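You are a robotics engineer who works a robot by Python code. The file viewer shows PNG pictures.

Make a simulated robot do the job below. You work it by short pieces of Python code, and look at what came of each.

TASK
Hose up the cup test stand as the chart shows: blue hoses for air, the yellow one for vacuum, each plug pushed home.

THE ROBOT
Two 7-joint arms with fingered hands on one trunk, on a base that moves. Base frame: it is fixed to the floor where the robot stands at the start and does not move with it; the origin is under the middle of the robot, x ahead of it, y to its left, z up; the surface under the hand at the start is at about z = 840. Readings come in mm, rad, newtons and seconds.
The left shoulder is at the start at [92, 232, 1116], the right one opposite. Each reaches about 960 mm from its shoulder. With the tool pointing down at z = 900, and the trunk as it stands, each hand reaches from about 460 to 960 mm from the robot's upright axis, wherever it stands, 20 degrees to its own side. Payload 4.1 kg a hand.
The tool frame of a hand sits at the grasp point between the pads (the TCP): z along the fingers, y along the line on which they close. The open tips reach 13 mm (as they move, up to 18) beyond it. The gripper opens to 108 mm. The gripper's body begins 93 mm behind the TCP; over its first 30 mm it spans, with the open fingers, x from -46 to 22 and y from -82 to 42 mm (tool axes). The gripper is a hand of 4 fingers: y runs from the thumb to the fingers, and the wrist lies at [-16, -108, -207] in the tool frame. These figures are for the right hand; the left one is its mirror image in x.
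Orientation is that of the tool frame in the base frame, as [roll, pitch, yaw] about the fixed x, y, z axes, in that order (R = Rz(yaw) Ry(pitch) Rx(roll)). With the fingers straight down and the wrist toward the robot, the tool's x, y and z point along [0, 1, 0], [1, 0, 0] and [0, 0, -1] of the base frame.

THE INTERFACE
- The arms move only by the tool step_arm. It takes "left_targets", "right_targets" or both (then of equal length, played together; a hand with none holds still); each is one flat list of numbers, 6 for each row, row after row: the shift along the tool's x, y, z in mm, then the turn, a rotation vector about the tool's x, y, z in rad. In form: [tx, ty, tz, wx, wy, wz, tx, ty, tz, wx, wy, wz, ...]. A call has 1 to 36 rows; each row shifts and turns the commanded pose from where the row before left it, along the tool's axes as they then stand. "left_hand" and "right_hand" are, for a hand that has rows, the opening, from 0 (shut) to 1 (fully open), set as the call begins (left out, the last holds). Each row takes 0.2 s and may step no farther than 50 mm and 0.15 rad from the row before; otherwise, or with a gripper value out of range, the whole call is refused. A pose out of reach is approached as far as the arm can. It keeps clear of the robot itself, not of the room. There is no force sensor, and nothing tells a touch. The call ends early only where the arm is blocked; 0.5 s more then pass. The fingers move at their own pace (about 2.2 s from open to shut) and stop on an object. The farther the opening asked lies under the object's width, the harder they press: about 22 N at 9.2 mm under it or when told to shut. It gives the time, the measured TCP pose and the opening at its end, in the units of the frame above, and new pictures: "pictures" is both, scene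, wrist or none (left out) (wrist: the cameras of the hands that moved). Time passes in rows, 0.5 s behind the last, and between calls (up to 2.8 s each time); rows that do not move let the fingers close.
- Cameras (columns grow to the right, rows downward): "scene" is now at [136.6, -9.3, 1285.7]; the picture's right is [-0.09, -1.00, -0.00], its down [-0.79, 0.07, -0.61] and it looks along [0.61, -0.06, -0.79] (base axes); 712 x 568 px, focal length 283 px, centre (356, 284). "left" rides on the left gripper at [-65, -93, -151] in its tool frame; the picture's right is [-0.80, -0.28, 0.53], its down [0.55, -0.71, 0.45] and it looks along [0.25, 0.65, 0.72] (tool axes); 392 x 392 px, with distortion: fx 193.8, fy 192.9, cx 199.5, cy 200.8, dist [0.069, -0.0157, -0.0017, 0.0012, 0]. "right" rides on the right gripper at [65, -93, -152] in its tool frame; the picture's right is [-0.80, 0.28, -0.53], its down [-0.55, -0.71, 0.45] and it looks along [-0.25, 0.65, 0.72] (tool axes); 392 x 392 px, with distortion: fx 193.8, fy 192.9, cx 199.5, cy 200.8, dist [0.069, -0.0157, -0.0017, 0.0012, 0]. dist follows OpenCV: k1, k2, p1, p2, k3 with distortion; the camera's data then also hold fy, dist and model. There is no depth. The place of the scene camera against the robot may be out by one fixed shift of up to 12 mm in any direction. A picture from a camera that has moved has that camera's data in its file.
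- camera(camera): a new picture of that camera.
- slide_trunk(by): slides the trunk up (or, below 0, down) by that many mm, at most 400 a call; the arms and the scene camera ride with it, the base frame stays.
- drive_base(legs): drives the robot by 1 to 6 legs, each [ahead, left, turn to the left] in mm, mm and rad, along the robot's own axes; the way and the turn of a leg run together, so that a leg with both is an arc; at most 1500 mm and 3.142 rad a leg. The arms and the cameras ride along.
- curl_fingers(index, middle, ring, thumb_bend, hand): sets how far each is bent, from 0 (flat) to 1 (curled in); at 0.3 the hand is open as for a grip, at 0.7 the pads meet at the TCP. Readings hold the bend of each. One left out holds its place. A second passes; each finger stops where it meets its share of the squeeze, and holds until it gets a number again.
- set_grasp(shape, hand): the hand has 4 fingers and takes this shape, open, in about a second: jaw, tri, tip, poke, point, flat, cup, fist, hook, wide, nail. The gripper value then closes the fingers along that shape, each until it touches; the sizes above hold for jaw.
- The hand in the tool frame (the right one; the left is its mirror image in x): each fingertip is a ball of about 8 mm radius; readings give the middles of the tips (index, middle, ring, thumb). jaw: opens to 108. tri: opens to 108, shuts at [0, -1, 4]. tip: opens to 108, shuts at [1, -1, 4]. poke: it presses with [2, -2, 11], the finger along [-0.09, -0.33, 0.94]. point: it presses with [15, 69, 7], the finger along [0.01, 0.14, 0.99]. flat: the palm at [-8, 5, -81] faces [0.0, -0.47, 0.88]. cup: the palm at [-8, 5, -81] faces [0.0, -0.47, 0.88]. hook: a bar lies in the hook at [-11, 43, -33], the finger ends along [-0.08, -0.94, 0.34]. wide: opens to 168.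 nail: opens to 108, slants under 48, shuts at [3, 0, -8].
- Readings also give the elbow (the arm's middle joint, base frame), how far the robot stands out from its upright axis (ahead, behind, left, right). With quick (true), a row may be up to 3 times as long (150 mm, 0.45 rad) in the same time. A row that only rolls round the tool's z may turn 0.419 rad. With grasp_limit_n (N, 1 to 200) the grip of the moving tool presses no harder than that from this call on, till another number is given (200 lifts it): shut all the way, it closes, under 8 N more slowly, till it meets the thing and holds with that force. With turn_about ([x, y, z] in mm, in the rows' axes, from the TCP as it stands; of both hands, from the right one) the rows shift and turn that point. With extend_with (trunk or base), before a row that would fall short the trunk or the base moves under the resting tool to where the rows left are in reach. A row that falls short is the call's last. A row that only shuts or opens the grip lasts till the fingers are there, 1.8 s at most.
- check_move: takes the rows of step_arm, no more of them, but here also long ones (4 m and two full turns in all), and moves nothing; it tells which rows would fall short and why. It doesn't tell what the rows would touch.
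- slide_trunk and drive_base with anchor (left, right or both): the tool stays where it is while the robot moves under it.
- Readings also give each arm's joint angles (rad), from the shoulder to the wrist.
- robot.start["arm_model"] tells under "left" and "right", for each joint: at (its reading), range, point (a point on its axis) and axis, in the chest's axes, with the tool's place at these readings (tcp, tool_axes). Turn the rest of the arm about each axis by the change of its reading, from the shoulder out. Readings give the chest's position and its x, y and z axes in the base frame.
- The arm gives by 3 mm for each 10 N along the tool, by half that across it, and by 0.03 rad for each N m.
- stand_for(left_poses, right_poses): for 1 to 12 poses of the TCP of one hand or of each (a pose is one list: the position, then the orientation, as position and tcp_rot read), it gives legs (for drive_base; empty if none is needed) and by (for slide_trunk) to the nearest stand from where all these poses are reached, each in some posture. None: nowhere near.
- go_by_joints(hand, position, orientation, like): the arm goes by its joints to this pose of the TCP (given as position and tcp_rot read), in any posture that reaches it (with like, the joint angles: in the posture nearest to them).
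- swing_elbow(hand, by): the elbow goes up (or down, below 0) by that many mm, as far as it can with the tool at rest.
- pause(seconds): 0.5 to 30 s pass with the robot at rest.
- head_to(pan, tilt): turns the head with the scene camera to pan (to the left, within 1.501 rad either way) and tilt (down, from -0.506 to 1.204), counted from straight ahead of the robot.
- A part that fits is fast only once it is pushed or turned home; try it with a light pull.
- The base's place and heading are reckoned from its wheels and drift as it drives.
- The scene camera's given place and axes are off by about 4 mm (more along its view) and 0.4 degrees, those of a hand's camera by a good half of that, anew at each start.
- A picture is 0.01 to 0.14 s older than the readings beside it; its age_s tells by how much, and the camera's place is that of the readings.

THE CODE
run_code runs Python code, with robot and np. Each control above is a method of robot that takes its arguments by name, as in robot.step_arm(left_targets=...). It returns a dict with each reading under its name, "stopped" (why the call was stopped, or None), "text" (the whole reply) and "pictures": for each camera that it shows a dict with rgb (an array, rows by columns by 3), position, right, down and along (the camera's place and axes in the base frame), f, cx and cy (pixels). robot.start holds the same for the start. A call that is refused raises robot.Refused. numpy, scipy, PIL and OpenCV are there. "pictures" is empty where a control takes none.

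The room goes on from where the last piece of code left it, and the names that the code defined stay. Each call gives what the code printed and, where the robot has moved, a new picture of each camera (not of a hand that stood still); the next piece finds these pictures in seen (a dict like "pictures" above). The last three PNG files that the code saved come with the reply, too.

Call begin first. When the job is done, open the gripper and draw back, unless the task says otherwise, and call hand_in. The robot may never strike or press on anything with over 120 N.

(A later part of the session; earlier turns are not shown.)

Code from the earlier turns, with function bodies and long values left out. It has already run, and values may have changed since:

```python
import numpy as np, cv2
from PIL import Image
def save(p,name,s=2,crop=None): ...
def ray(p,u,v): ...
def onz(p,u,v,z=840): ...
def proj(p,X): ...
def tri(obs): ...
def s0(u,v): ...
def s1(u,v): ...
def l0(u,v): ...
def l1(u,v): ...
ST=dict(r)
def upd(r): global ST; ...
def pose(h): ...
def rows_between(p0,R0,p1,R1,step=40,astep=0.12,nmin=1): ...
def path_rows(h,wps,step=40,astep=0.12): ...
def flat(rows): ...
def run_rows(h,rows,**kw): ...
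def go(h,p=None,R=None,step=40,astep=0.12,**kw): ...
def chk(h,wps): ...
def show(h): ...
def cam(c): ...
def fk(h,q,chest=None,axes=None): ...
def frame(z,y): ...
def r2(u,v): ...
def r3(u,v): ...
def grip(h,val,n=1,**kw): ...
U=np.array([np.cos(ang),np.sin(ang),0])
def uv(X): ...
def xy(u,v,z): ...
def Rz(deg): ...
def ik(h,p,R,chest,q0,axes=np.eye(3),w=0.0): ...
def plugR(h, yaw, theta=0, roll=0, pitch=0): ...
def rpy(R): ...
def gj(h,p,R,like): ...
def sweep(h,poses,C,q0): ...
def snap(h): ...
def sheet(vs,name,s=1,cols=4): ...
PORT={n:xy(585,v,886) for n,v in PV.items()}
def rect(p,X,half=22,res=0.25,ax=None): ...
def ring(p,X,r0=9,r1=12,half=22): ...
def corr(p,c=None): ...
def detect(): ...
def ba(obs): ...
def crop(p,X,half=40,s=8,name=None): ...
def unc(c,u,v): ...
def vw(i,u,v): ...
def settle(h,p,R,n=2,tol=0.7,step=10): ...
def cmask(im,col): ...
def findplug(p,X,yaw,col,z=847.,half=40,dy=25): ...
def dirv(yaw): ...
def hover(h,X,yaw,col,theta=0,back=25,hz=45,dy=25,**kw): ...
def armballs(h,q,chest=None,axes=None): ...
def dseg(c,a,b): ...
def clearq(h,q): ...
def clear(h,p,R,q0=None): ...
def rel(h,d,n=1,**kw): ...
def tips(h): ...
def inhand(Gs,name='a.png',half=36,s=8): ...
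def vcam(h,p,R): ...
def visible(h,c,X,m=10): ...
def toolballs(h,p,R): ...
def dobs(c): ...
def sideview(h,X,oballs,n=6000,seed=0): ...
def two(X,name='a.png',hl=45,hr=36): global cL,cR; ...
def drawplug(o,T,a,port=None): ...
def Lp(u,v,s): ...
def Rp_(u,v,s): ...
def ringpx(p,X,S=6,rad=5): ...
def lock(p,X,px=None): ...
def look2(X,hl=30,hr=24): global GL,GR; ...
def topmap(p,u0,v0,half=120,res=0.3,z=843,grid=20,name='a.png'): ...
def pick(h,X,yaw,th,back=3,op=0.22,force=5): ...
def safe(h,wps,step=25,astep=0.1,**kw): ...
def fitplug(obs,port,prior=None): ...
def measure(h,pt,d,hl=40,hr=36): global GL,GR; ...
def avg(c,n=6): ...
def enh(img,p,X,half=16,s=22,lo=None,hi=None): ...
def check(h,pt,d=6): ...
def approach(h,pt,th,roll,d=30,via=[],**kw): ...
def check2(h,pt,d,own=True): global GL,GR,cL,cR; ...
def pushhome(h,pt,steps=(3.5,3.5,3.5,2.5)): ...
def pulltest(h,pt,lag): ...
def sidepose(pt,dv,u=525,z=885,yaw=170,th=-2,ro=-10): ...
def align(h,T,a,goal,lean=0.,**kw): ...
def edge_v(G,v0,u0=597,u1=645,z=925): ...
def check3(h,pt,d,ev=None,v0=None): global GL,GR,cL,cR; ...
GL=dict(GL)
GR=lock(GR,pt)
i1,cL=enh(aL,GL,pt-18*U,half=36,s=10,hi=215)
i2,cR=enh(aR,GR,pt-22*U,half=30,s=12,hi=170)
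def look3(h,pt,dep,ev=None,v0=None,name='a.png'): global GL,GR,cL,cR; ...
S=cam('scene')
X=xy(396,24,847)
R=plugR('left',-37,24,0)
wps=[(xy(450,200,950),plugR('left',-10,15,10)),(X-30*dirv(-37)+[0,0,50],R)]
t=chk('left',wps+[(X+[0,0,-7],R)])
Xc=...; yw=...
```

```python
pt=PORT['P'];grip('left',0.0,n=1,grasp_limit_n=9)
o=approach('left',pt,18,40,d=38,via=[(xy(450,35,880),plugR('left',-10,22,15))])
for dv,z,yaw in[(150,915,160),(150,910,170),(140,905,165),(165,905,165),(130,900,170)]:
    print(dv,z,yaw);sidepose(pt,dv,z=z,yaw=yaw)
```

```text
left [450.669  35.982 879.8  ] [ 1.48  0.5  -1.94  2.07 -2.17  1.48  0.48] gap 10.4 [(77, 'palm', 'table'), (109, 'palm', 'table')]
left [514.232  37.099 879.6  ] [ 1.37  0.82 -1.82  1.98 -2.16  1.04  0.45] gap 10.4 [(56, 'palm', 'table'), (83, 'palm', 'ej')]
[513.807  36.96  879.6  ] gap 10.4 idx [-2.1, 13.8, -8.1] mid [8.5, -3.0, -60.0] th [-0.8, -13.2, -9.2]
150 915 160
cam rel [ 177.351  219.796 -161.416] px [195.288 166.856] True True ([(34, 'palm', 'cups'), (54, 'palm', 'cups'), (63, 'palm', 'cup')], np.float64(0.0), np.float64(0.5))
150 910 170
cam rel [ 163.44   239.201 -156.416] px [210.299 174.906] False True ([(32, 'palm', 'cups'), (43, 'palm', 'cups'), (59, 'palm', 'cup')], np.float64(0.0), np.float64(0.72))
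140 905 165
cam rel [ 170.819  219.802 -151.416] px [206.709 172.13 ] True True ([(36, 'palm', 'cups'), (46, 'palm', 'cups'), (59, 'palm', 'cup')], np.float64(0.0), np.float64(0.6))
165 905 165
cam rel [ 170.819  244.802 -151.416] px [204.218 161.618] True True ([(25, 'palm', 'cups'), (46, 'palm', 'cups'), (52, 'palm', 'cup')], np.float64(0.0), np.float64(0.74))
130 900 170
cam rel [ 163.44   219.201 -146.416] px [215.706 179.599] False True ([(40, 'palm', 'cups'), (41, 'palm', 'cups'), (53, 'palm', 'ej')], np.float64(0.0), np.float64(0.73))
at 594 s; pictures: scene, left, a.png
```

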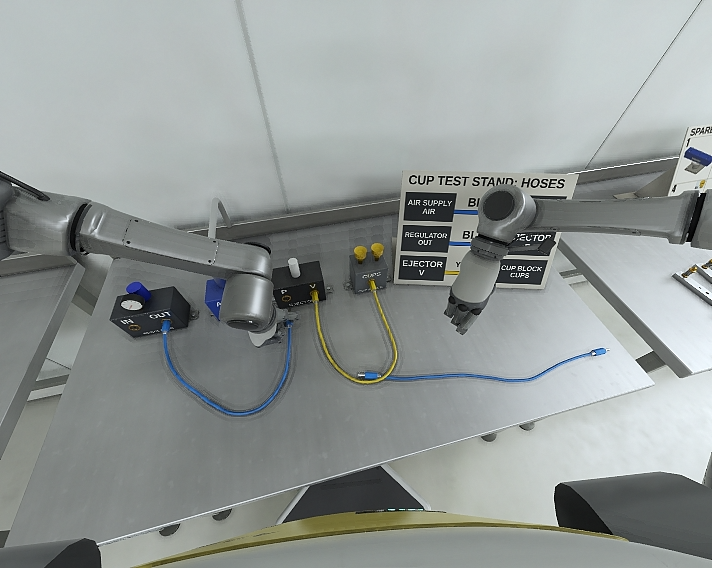

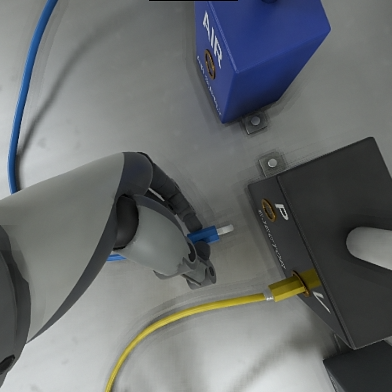

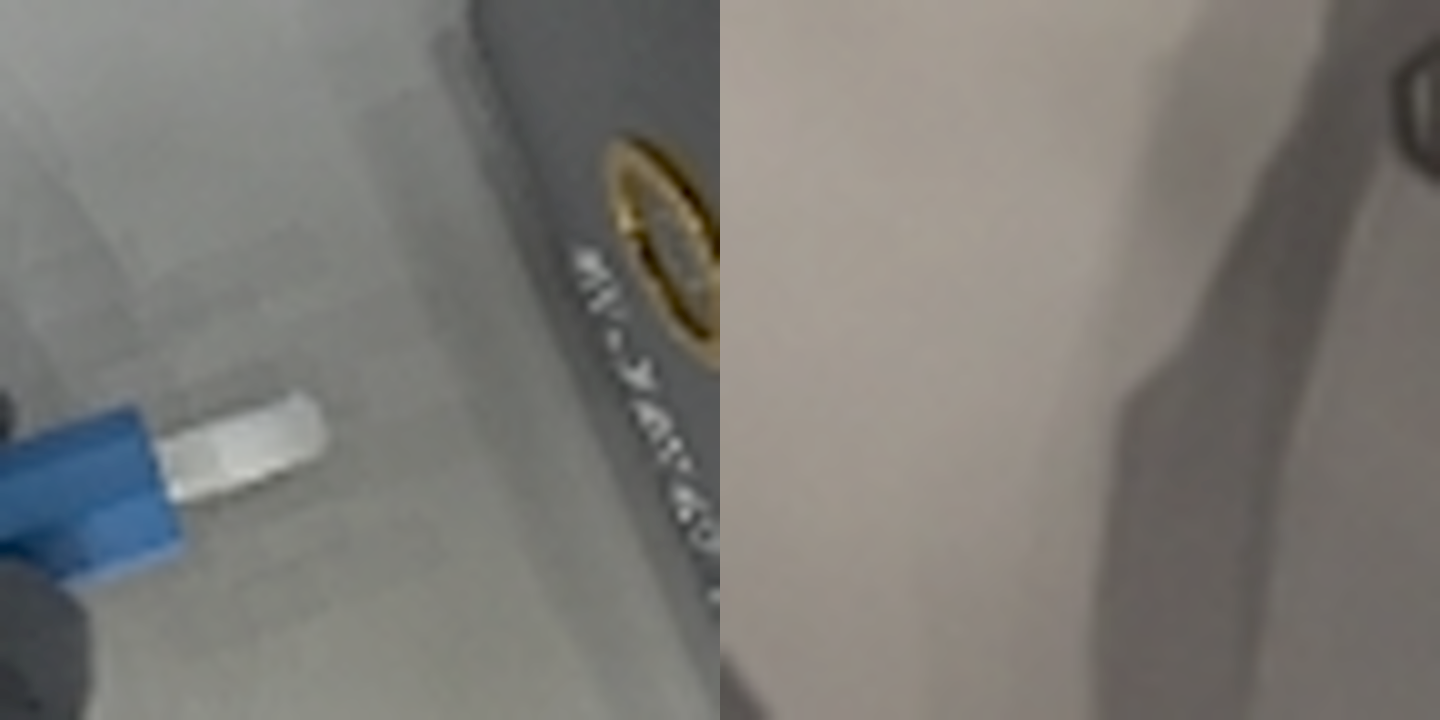

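```python
p,R=sidepose(pt,145,z=908,yaw=162)
wps=[(xy(450,-200,970),plugR('right',195,2,-5)),(p+xy(-15,0,45),R),(p,R)]
t=chk('right',wps);print(t[:200])
if t.startswith('every'):
    print(safe('right',wps,step=25,right_hand=0.05));upd(robot.pause(seconds=0.5))
    o=measure('left',pt,36,hl=45,hr=36)
```

```text
cam rel [ 174.843  218.867 -154.416] px [201.128 168.188] True True ([(34, 'palm', 'cups'), (49, 'palm', 'cups'), (59, 'palm', 'cup')], np.float64(0.0), np.float64(0.57))
every row is in reach
right fingertips at the last pose, as now bent (base frame): [[538.0, -4.0, 918.0], [536.0, -38.0, 957.0], [551.0, -48.0, 966.0], [525.0, -47.0, 913.0]]
right [ 448.688 -198.501  969.8  ] [ 1.08  1.09 -1.43  1.78 -1.    0.86  1.84] gap 5.5 [(116, 'palm', 'cups'), (120, 'palm', 'cups')]
right [ 510.545 -104.612  953.6  ] [ 1.28  0.93 -1.63  1.83 -1.69  0.31  3.02] gap 5.6 [(69, 'palm', 'cups'), (88, 'palm', 'cups')]
right [ 525.591 -102.716  906.8  ] [ 1.2   0.87 -1.64  1.72 -1.64  0.26  2.89] gap 5.6 [(37, 'palm', 'cups'), (53, 'palm', 'cups')]
True
at 600 s; pictures: scene, right, a.png
```

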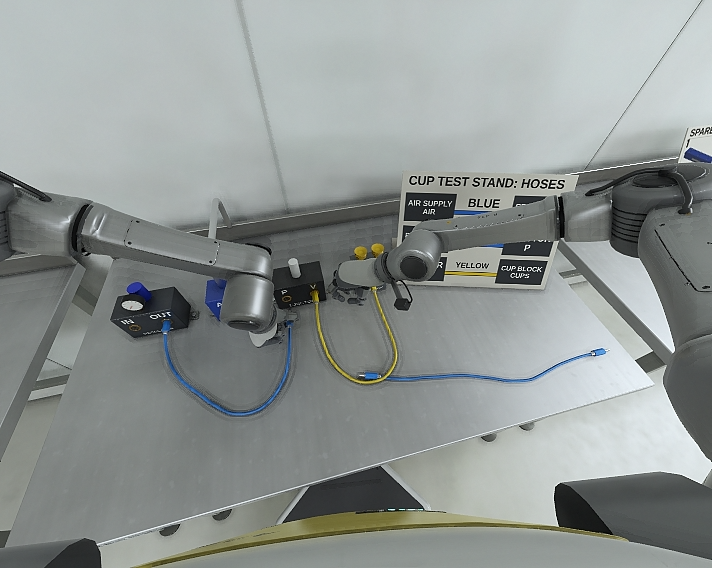

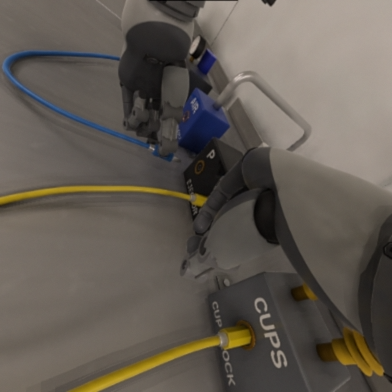

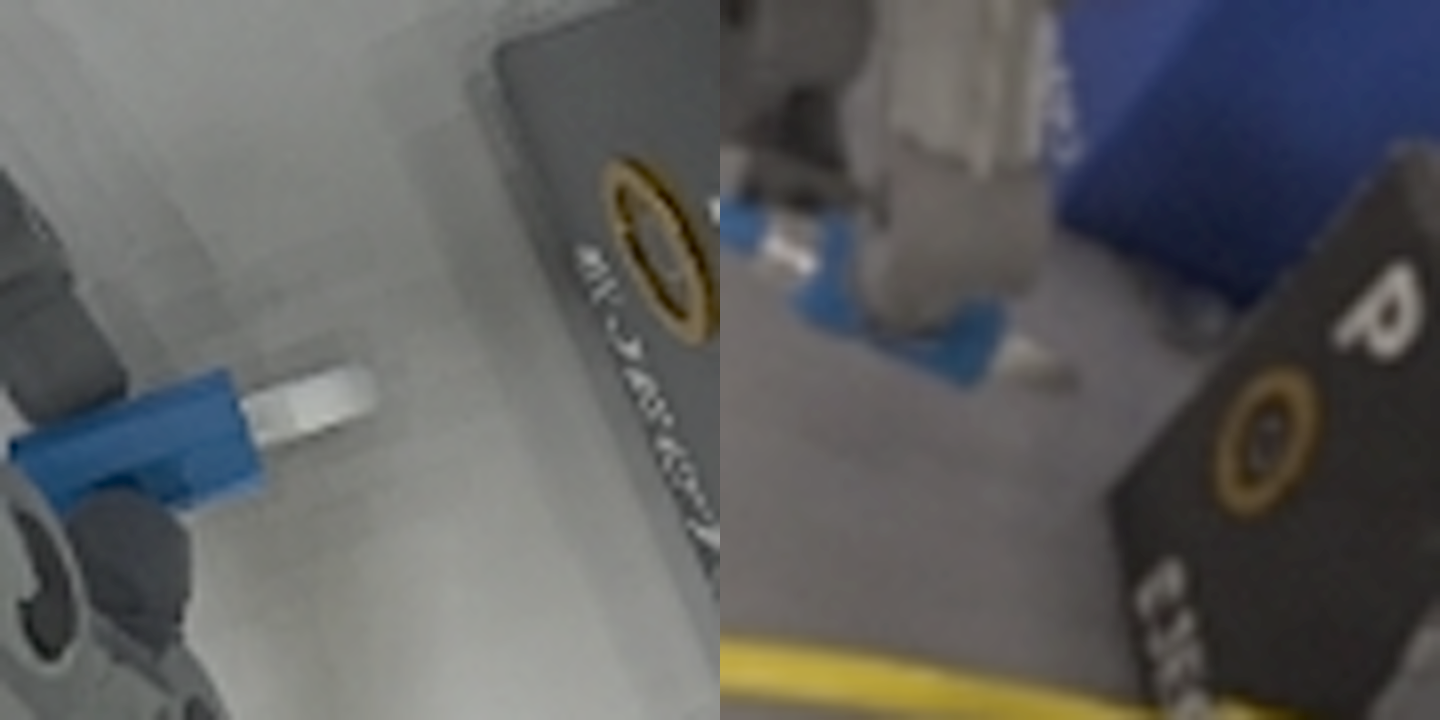

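```python
GL=lock(GL,pt);GR=lock(GR,pt)
T,a=fitplug([Lp(380,383,30),Lp(247,424,14),Lp(33,495,-14),Rp_(1076,382,30),Rp_(988,346,14),Rp_(818,268,-14),Rp_(768,243,-21)],pt)
Image.fromarray(drawplug(o,T,a,pt)).save('a.png')
```

```text
lock shift px [0.    0.333] 0.87
lock shift px [-0.833 -0.5  ] 0.91
tip-port [-35.304  -2.286  -2.31 ] yaw,pitch [-3.784  0.623] ds 1.0 res [ 0.1 -0.3  0.6 -0.1 -0.7  0.3  0.6  0.6  0.2 -0.  -0.5 -0.3 -0.3  0.   0.2] in hand [-35.776   0.373   5.956] [-0.937 -0.058  0.346]
at 600 s; pictures: a.png
```

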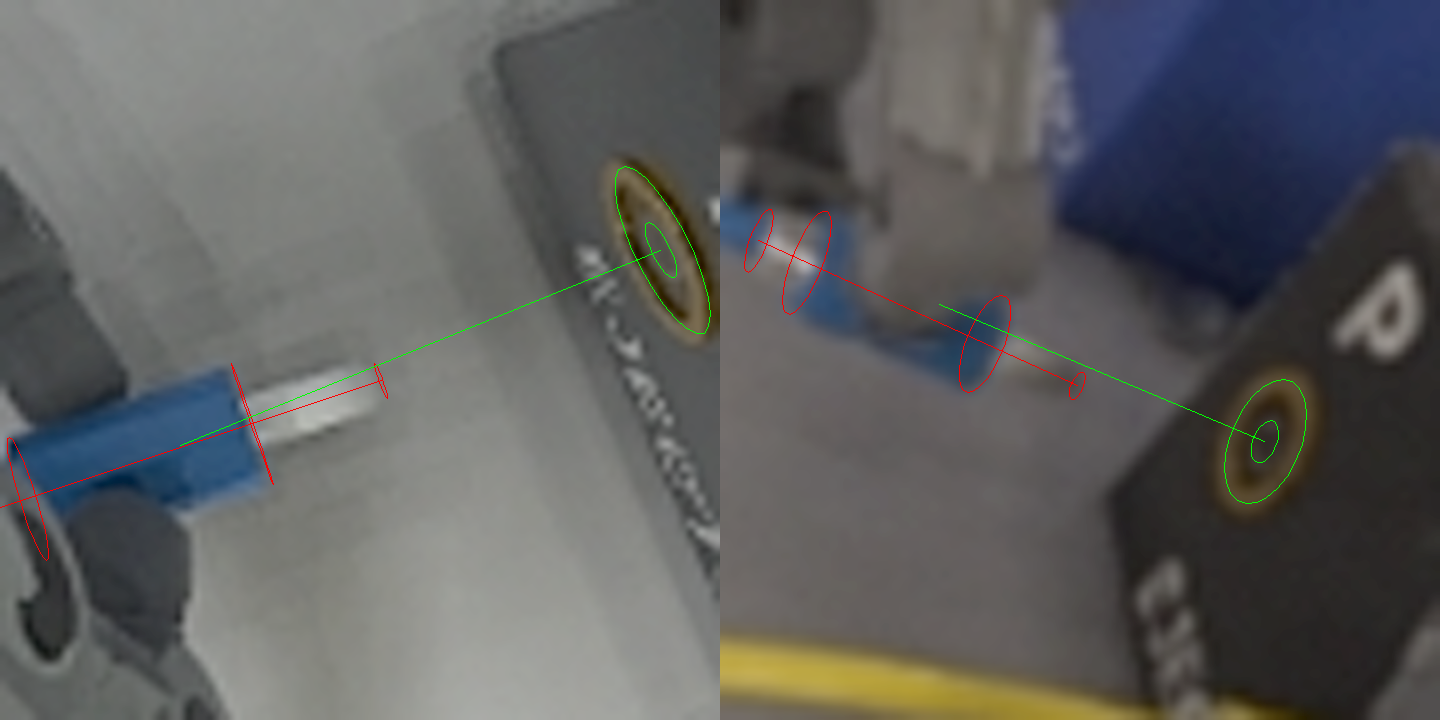

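```python
align('left',T,a,pt-10*U,lean=1);upd(robot.pause(seconds=0.5));print(tips('left'),clearq('left',ST['left_joint angles']))
o=measure('left',pt,22,hl=36,hr=30)
GL=lock(GL,pt);GR=lock(GR,pt)
Image.fromarray(np.vstack([o,drawplug(o,pt-10*U,U,pt)])).save('a.png')
```

```text
[539.025  37.236 881.9  ] gap 11.3 idx [-3.3, 13.4, -8.3] mid [8.5, -3.0, -60.0] th [-0.7, -13.6, -9.8] [(60, 'palm', 'table'), (61, 'palm', 'ej'), (65, 'palm', 'air')]
lock shift px [1.833 1.   ] 0.92
lock shift px [-0.833 -0.5  ] 0.9
at 602 s; pictures: scene, left, a.png
```

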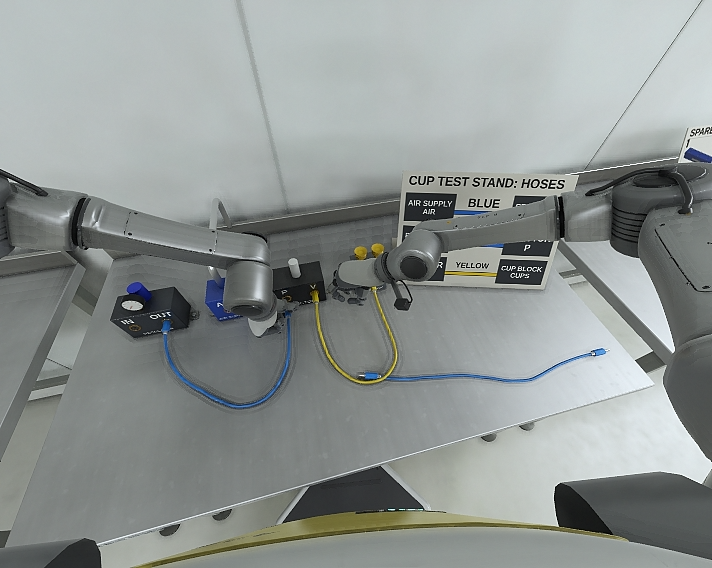

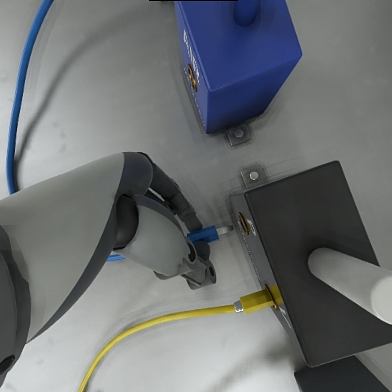

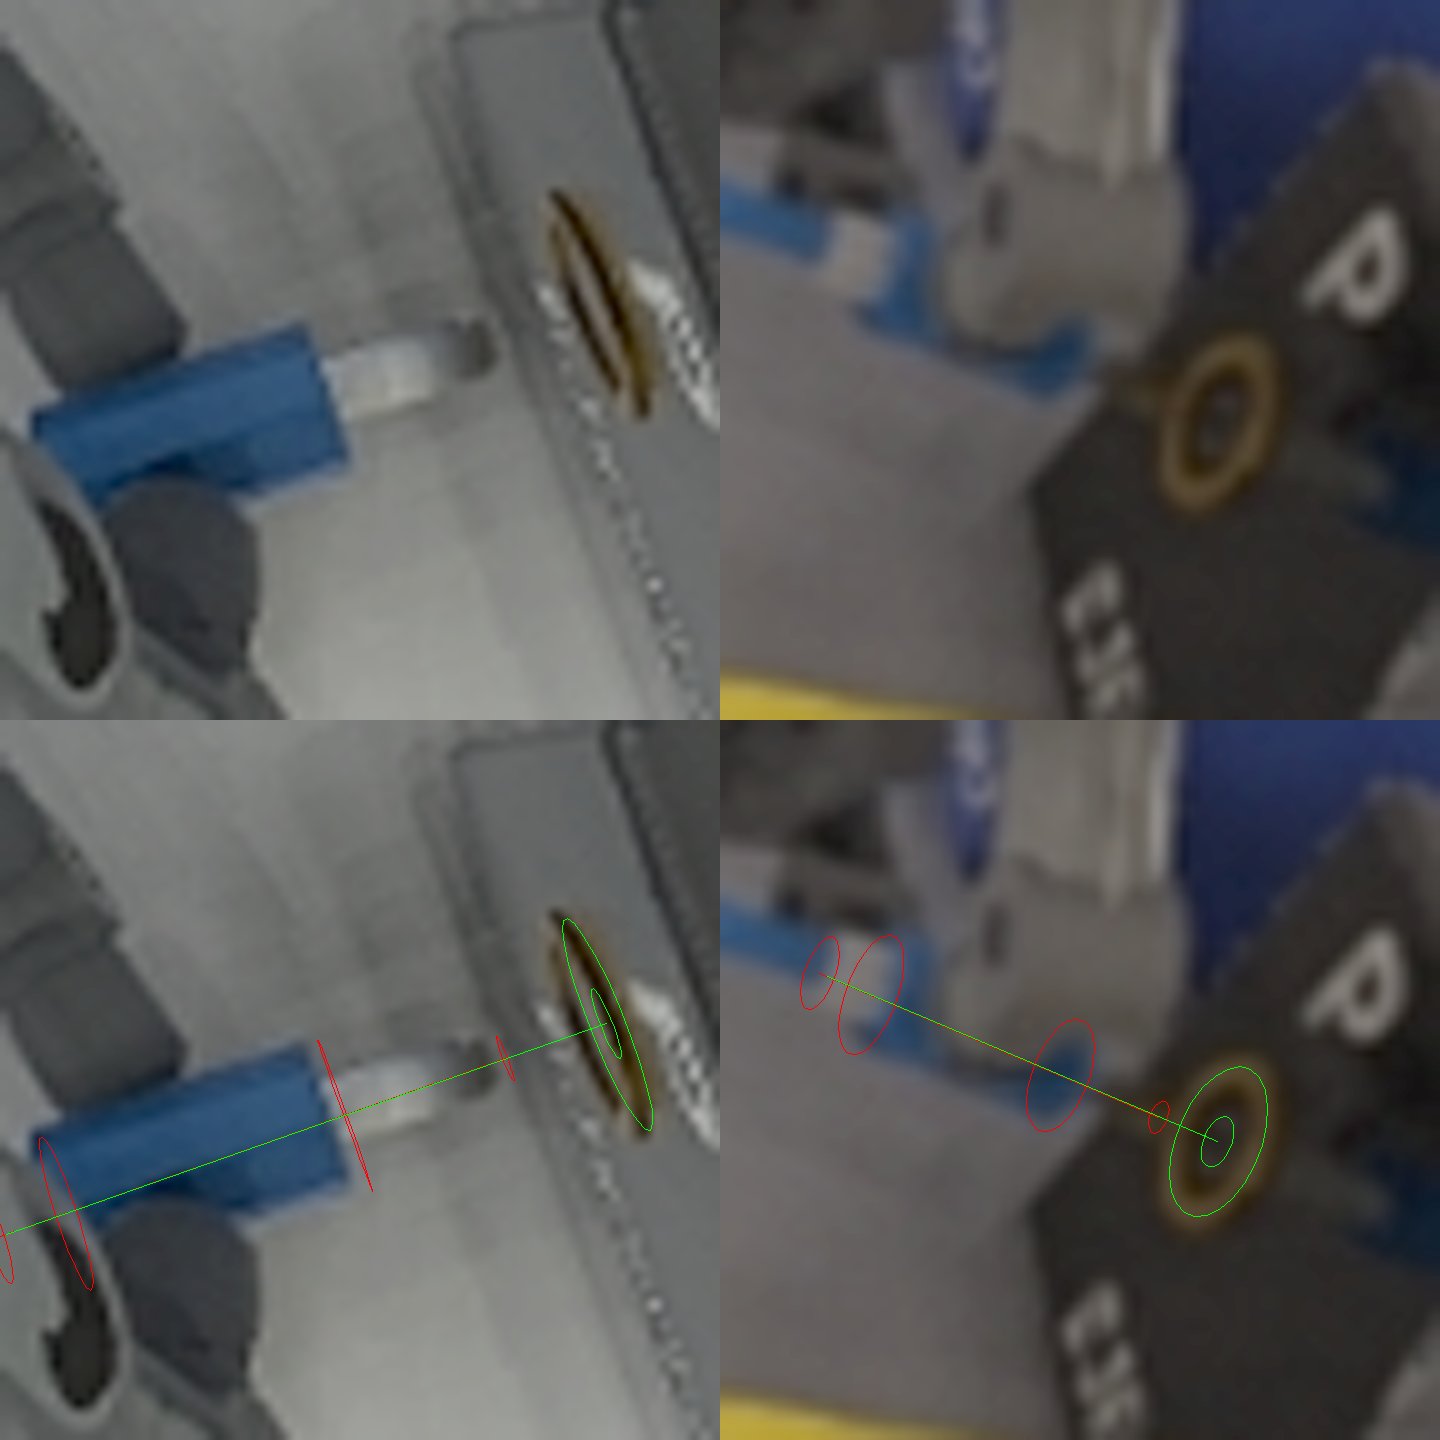

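```python
rel('left',xy(7.5,0,0),n=4);o=check2('left',pt,3);print(tips('left'))
```

```text
lock shift px [-0.167  0.5  ] 0.84
lock shift px [-0.667 -0.333] 0.86
[547.351  38.823 881.5  ] gap 11.3 idx [-3.3, 13.4, -8.3] mid [8.5, -3.0, -60.0] th [-0.7, -13.6, -9.8]
at 603 s; pictures: scene, left, a.png
```

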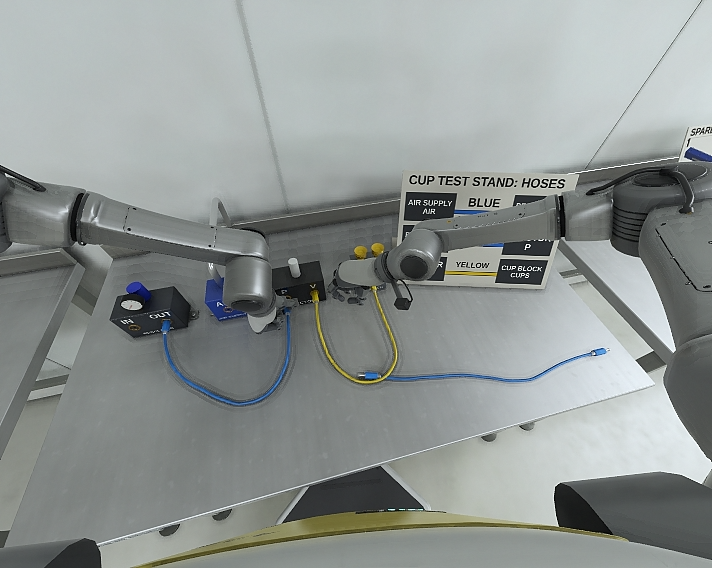

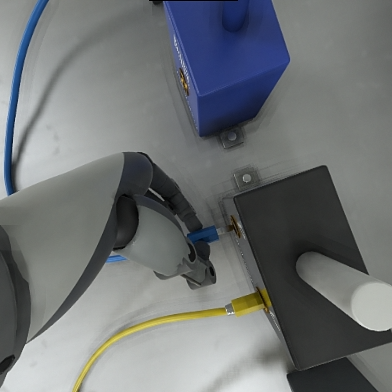

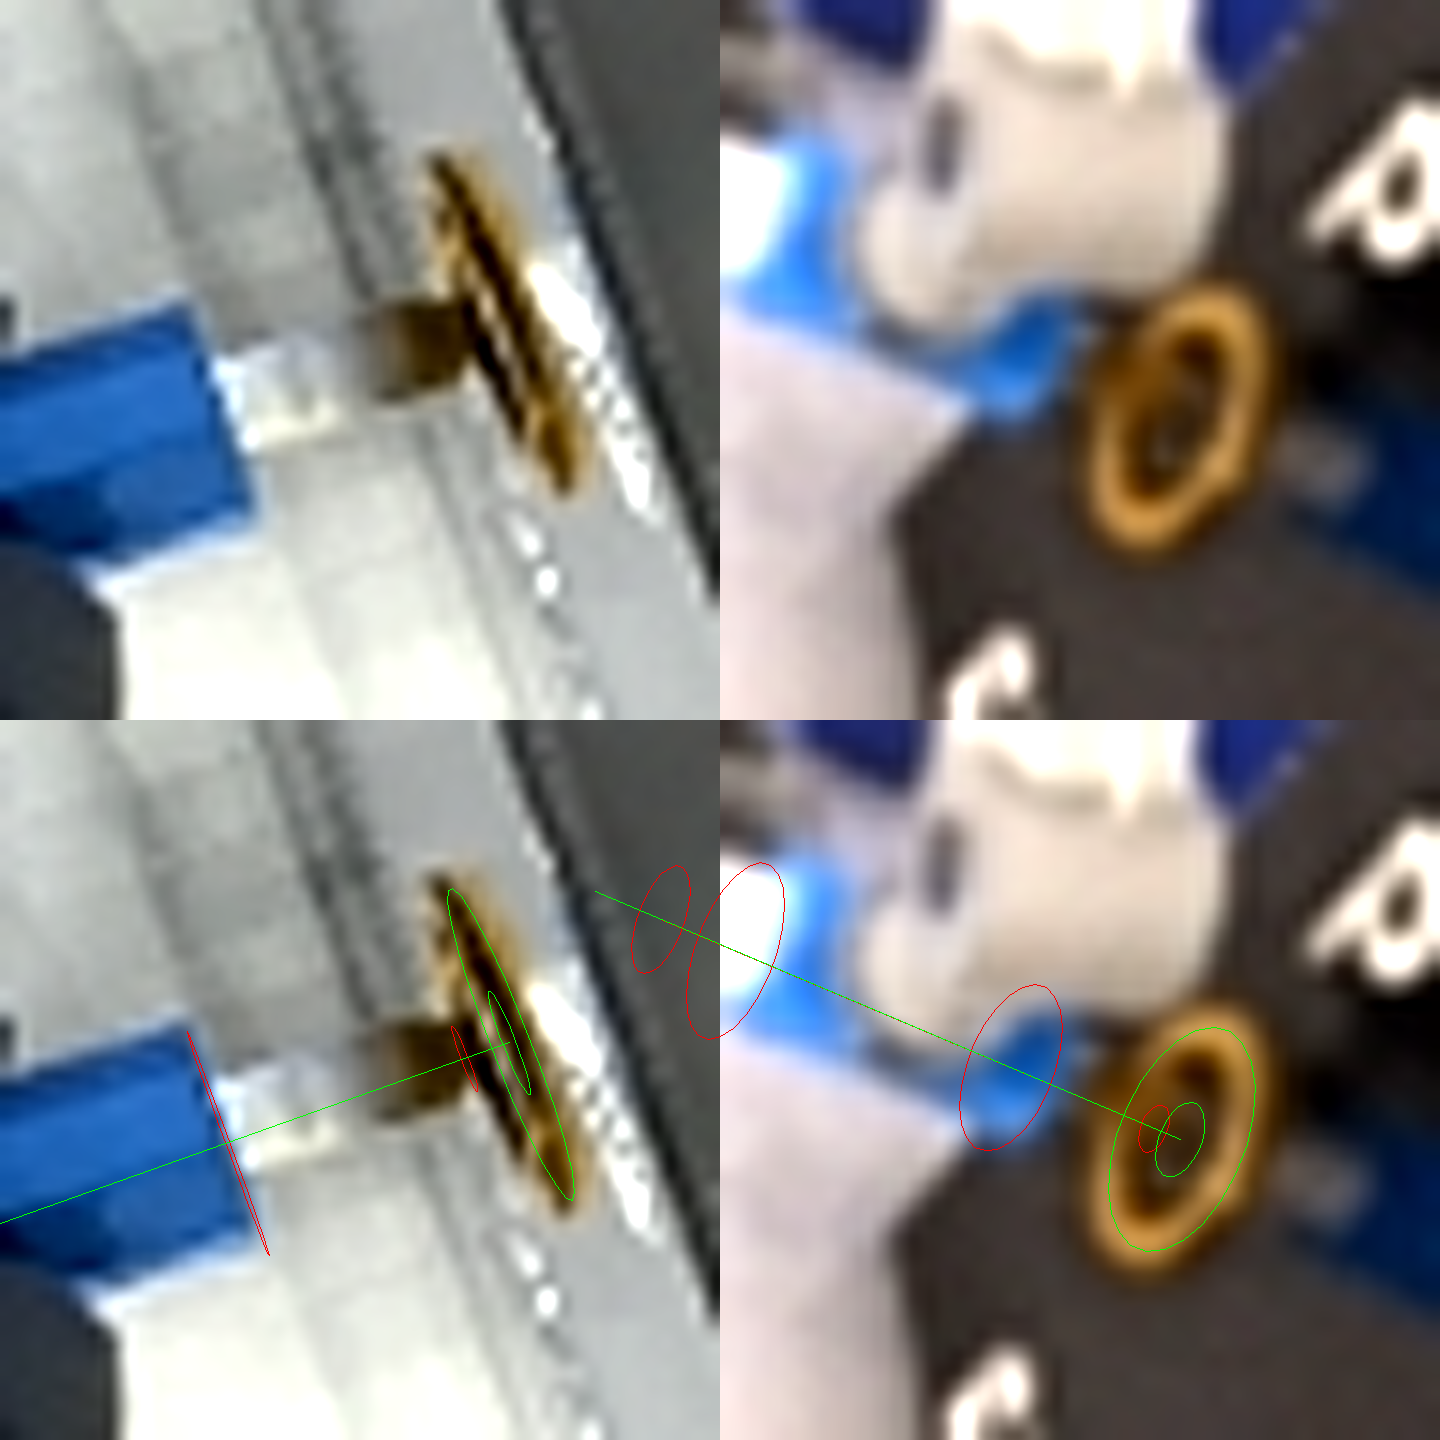

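```python
def look4(h,pt,dep,name='a.png'):
    global GL,GR,cL,cR
    o_='left' if h=='right' else 'right'
    GL=corr(snap(h));GR=lock(corr(snap(o_)),pt)
    i1,cL=enh(avg(h,3),GL,pt-18*U,half=36,s=10,hi=215)
    i2,cR=enh(avg(o_,5),GR,pt-22*U,half=30,s=12,hi=130)
    o=np.hstack([i1,i2]);d=drawplug(o,pt+dep*U,U,pt);Image.fromarray(d).save(name);return o,d
rel('left',xy(1.5,-0.3,-0.4),n=2);rel('left',xy(5.5,0,0),n=5);o1,d1=look4('left',pt,4);print(tips('left'))
rel('left',xy(3,0,0),n=3);o2,d2=look4('left',pt,7);print(tips('left'))
Image.fromarray(np.vstack([d1,d2])).save('a.png')
```

```text
lock shift px [-0.5   -0.167] 0.67
[553.958  37.027 881.1  ] gap 11.3 idx [-3.3, 13.4, -8.3] mid [8.5, -3.0, -60.0] th [-0.7, -13.6, -9.8]
lock shift px [-0.333 -0.333] 0.53
[557.102  37.77  881.1  ] gap 9.2 idx [-3.1, 12.0, -7.9] mid [8.7, -2.8, -62.2] th [-1.9, -11.8, -8.8]
at 606 s; pictures: scene, left, a.png
```

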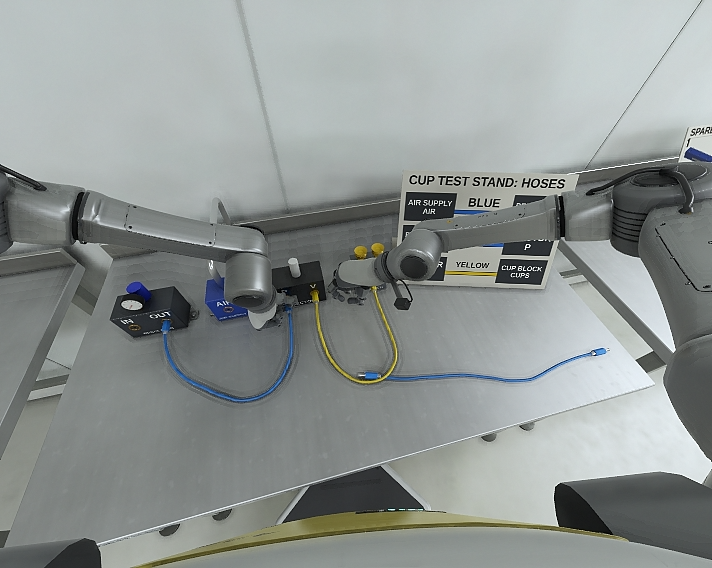

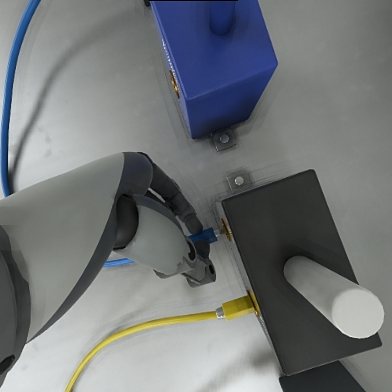

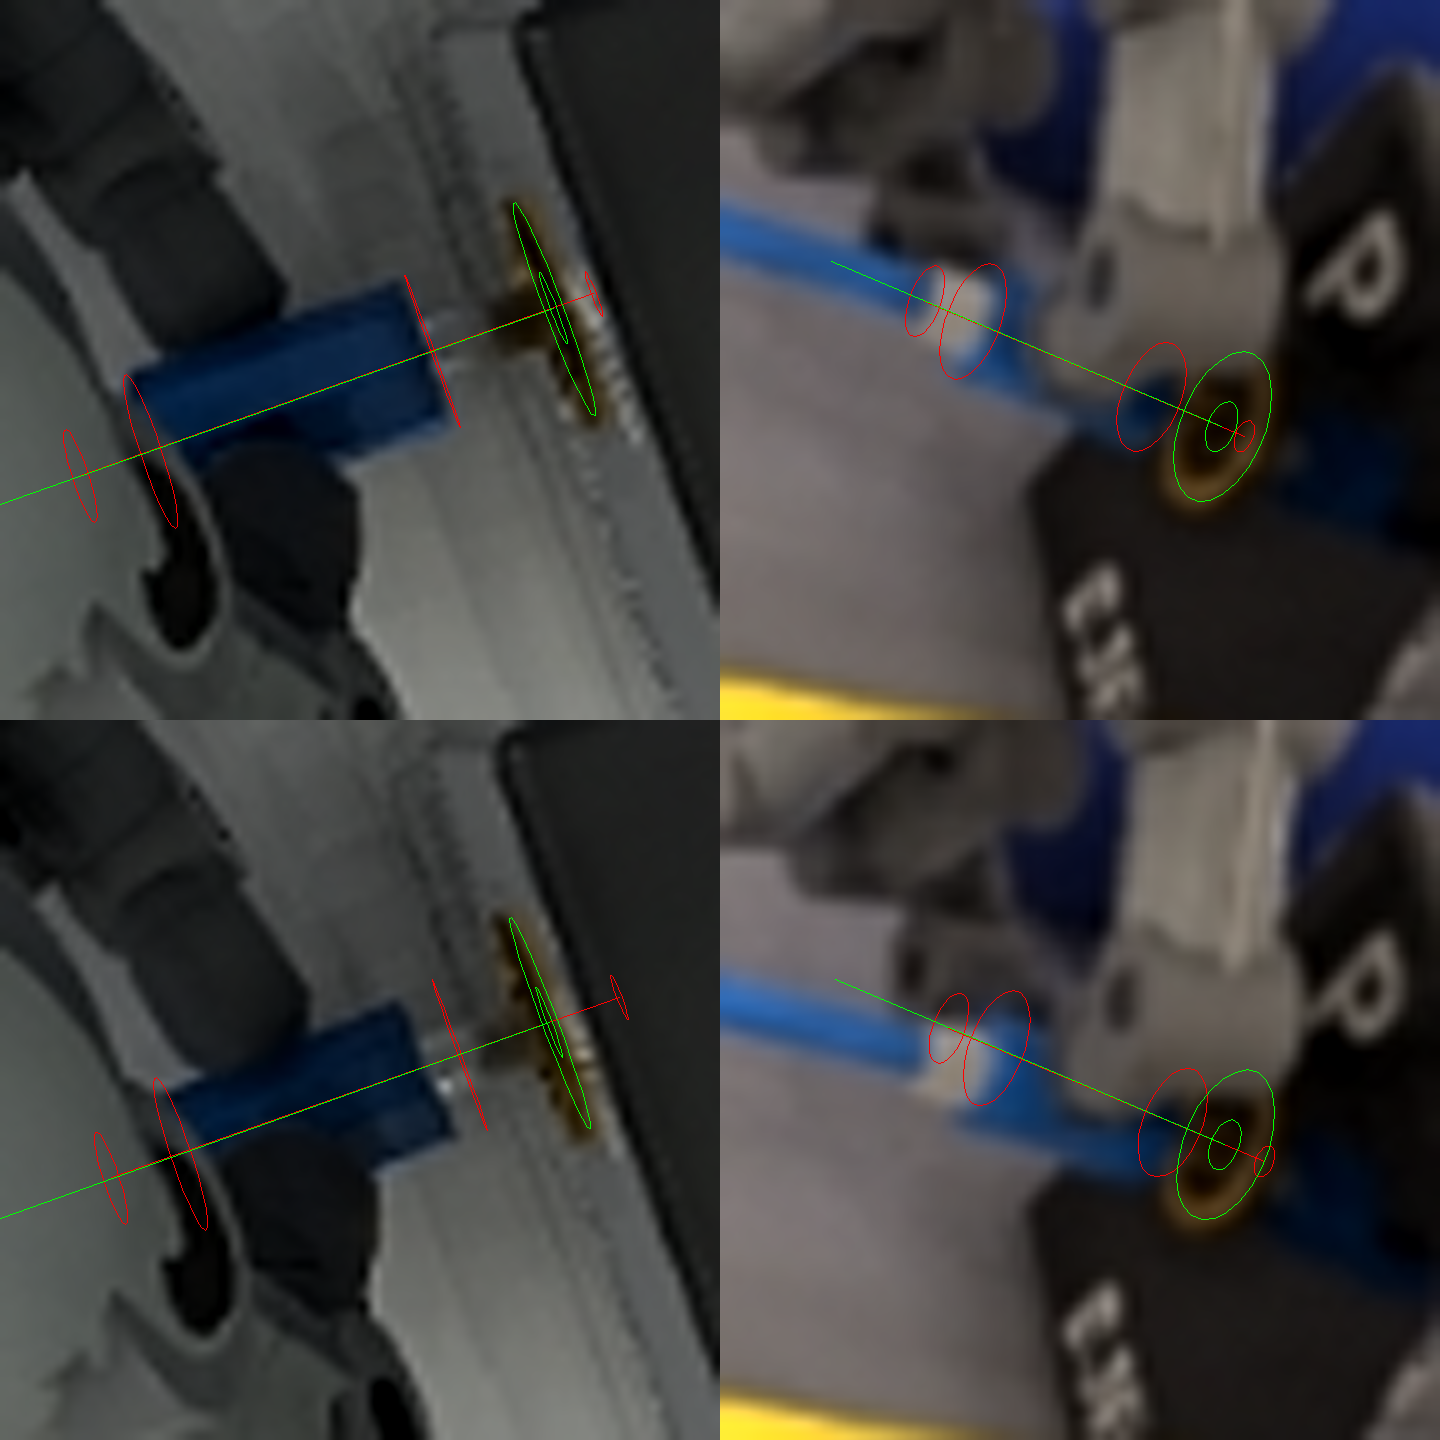

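```python
rel('left',xy(0,1.2,1.8),n=3);o1,d1=look4('left',pt,4.5);print(tips('left'))
rel('left',xy(1.5,0.3,0.6),n=3);o2,d2=look4('left',pt,6);print(tips('left'))
Image.fromarray(np.vstack([d1,d2])).save('a.png')
```

```text
lock shift px [-0.667 -0.167] 0.6
[557.427  39.946 882.5  ] gap 9.5 idx [-3.1, 12.0, -7.9] mid [8.7, -3.0, -59.6] th [-1.9, -11.8, -8.8]
lock shift px [-0.667 -0.167] 0.6
[557.922  39.872 882.7  ] gap 9.5 idx [-3.1, 12.0, -7.9] mid [8.7, -3.0, -59.6] th [-1.9, -11.8, -8.8]
at 608 s; pictures: scene, a.png
```

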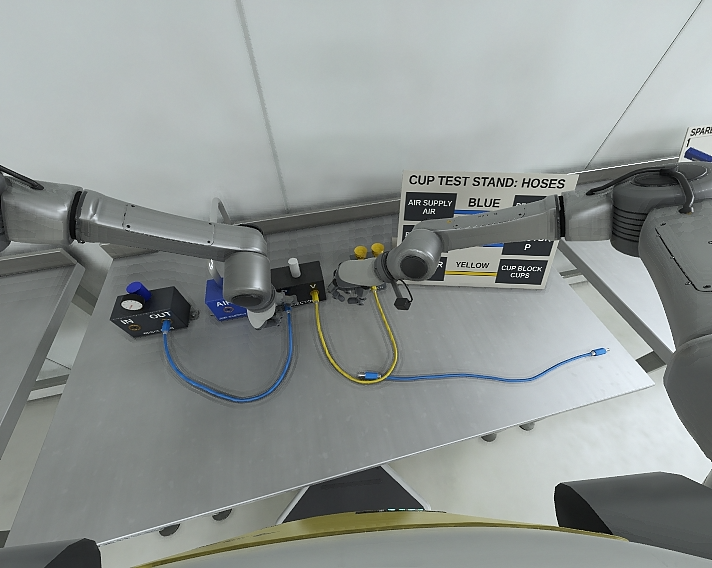

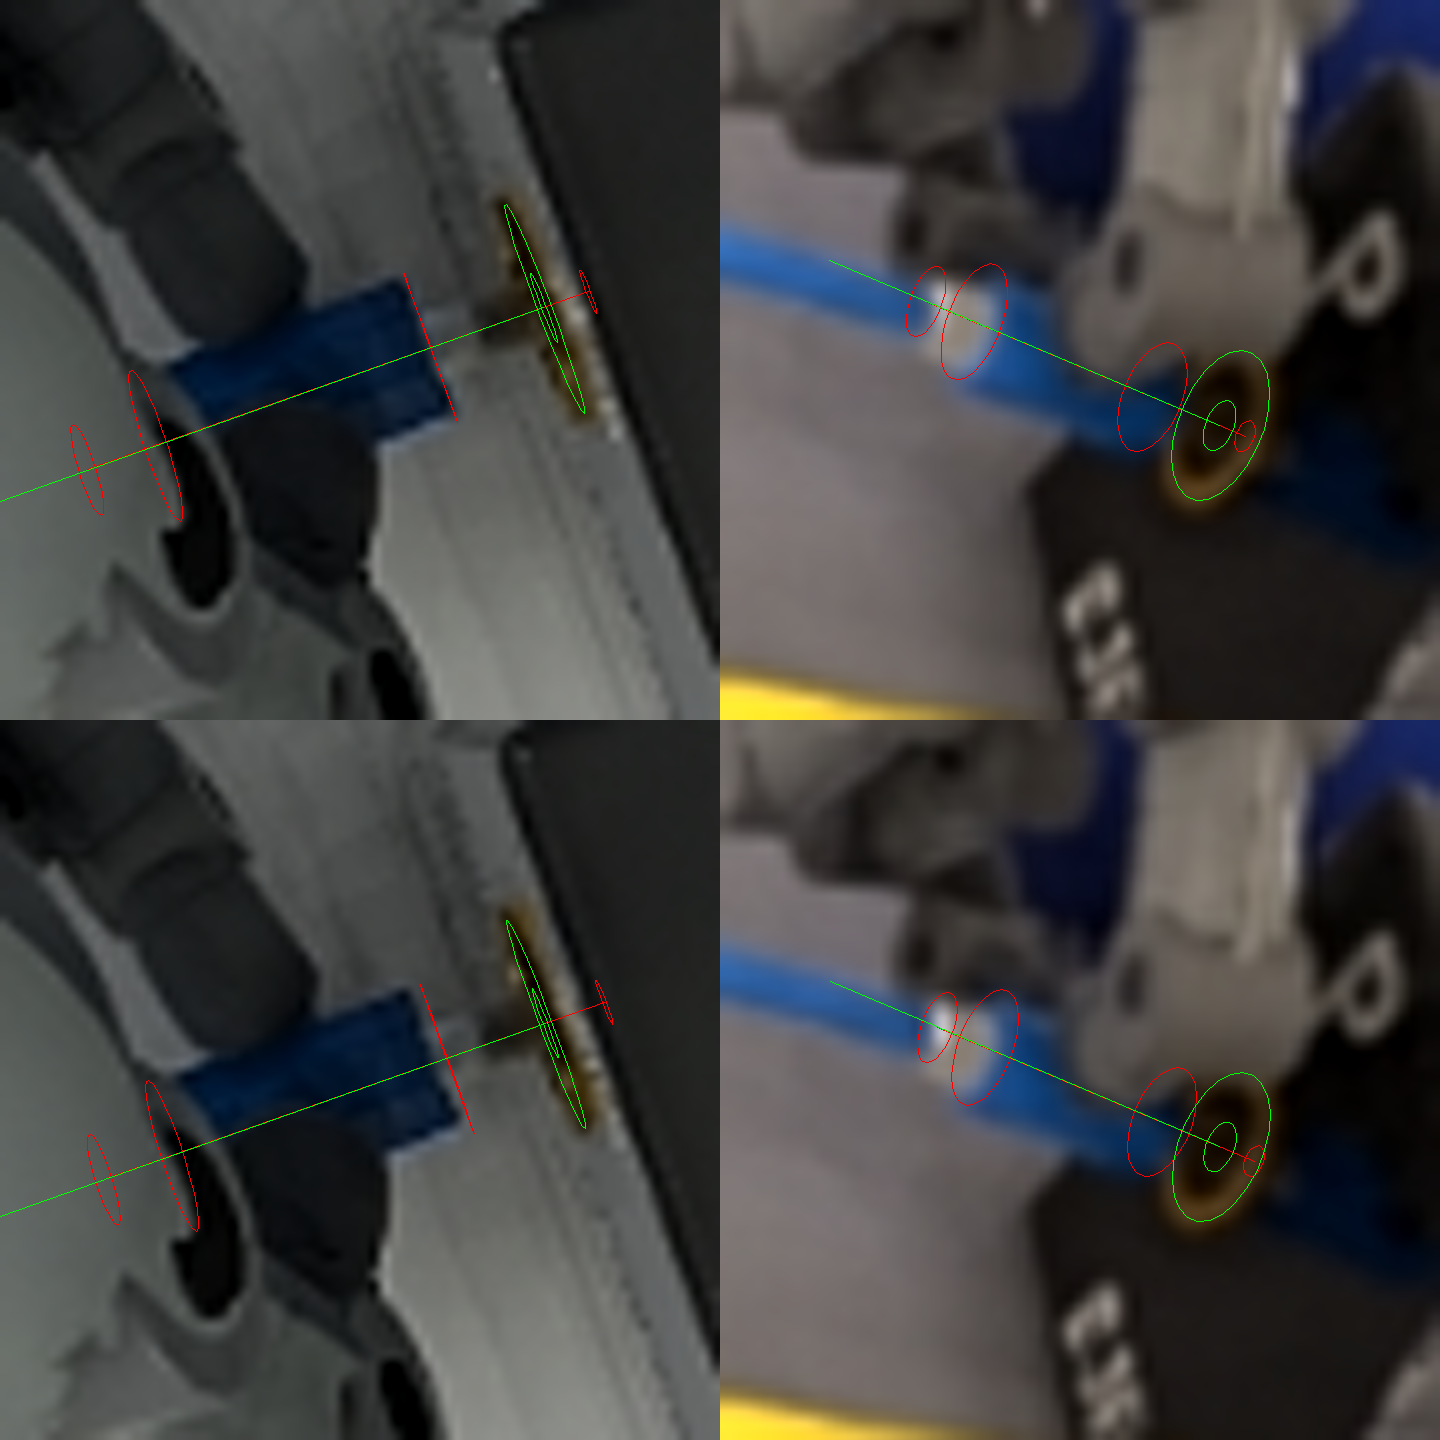

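```python
rel('left',xy(2,0,0.5),n=3);o1,d1=look4('left',pt,7);print(tips('left'))
Image.fromarray(np.vstack([o1,d1])).save('a.png')
```

```text
lock shift px [-0.667 -0.167] 0.58
[559.757  39.294 883.5  ] gap 8.6 idx [-2.8, 11.4, -7.2] mid [9.4, -1.7, -63.0] th [-1.9, -11.8, -8.8]
at 609 s; pictures: scene, a.png
```

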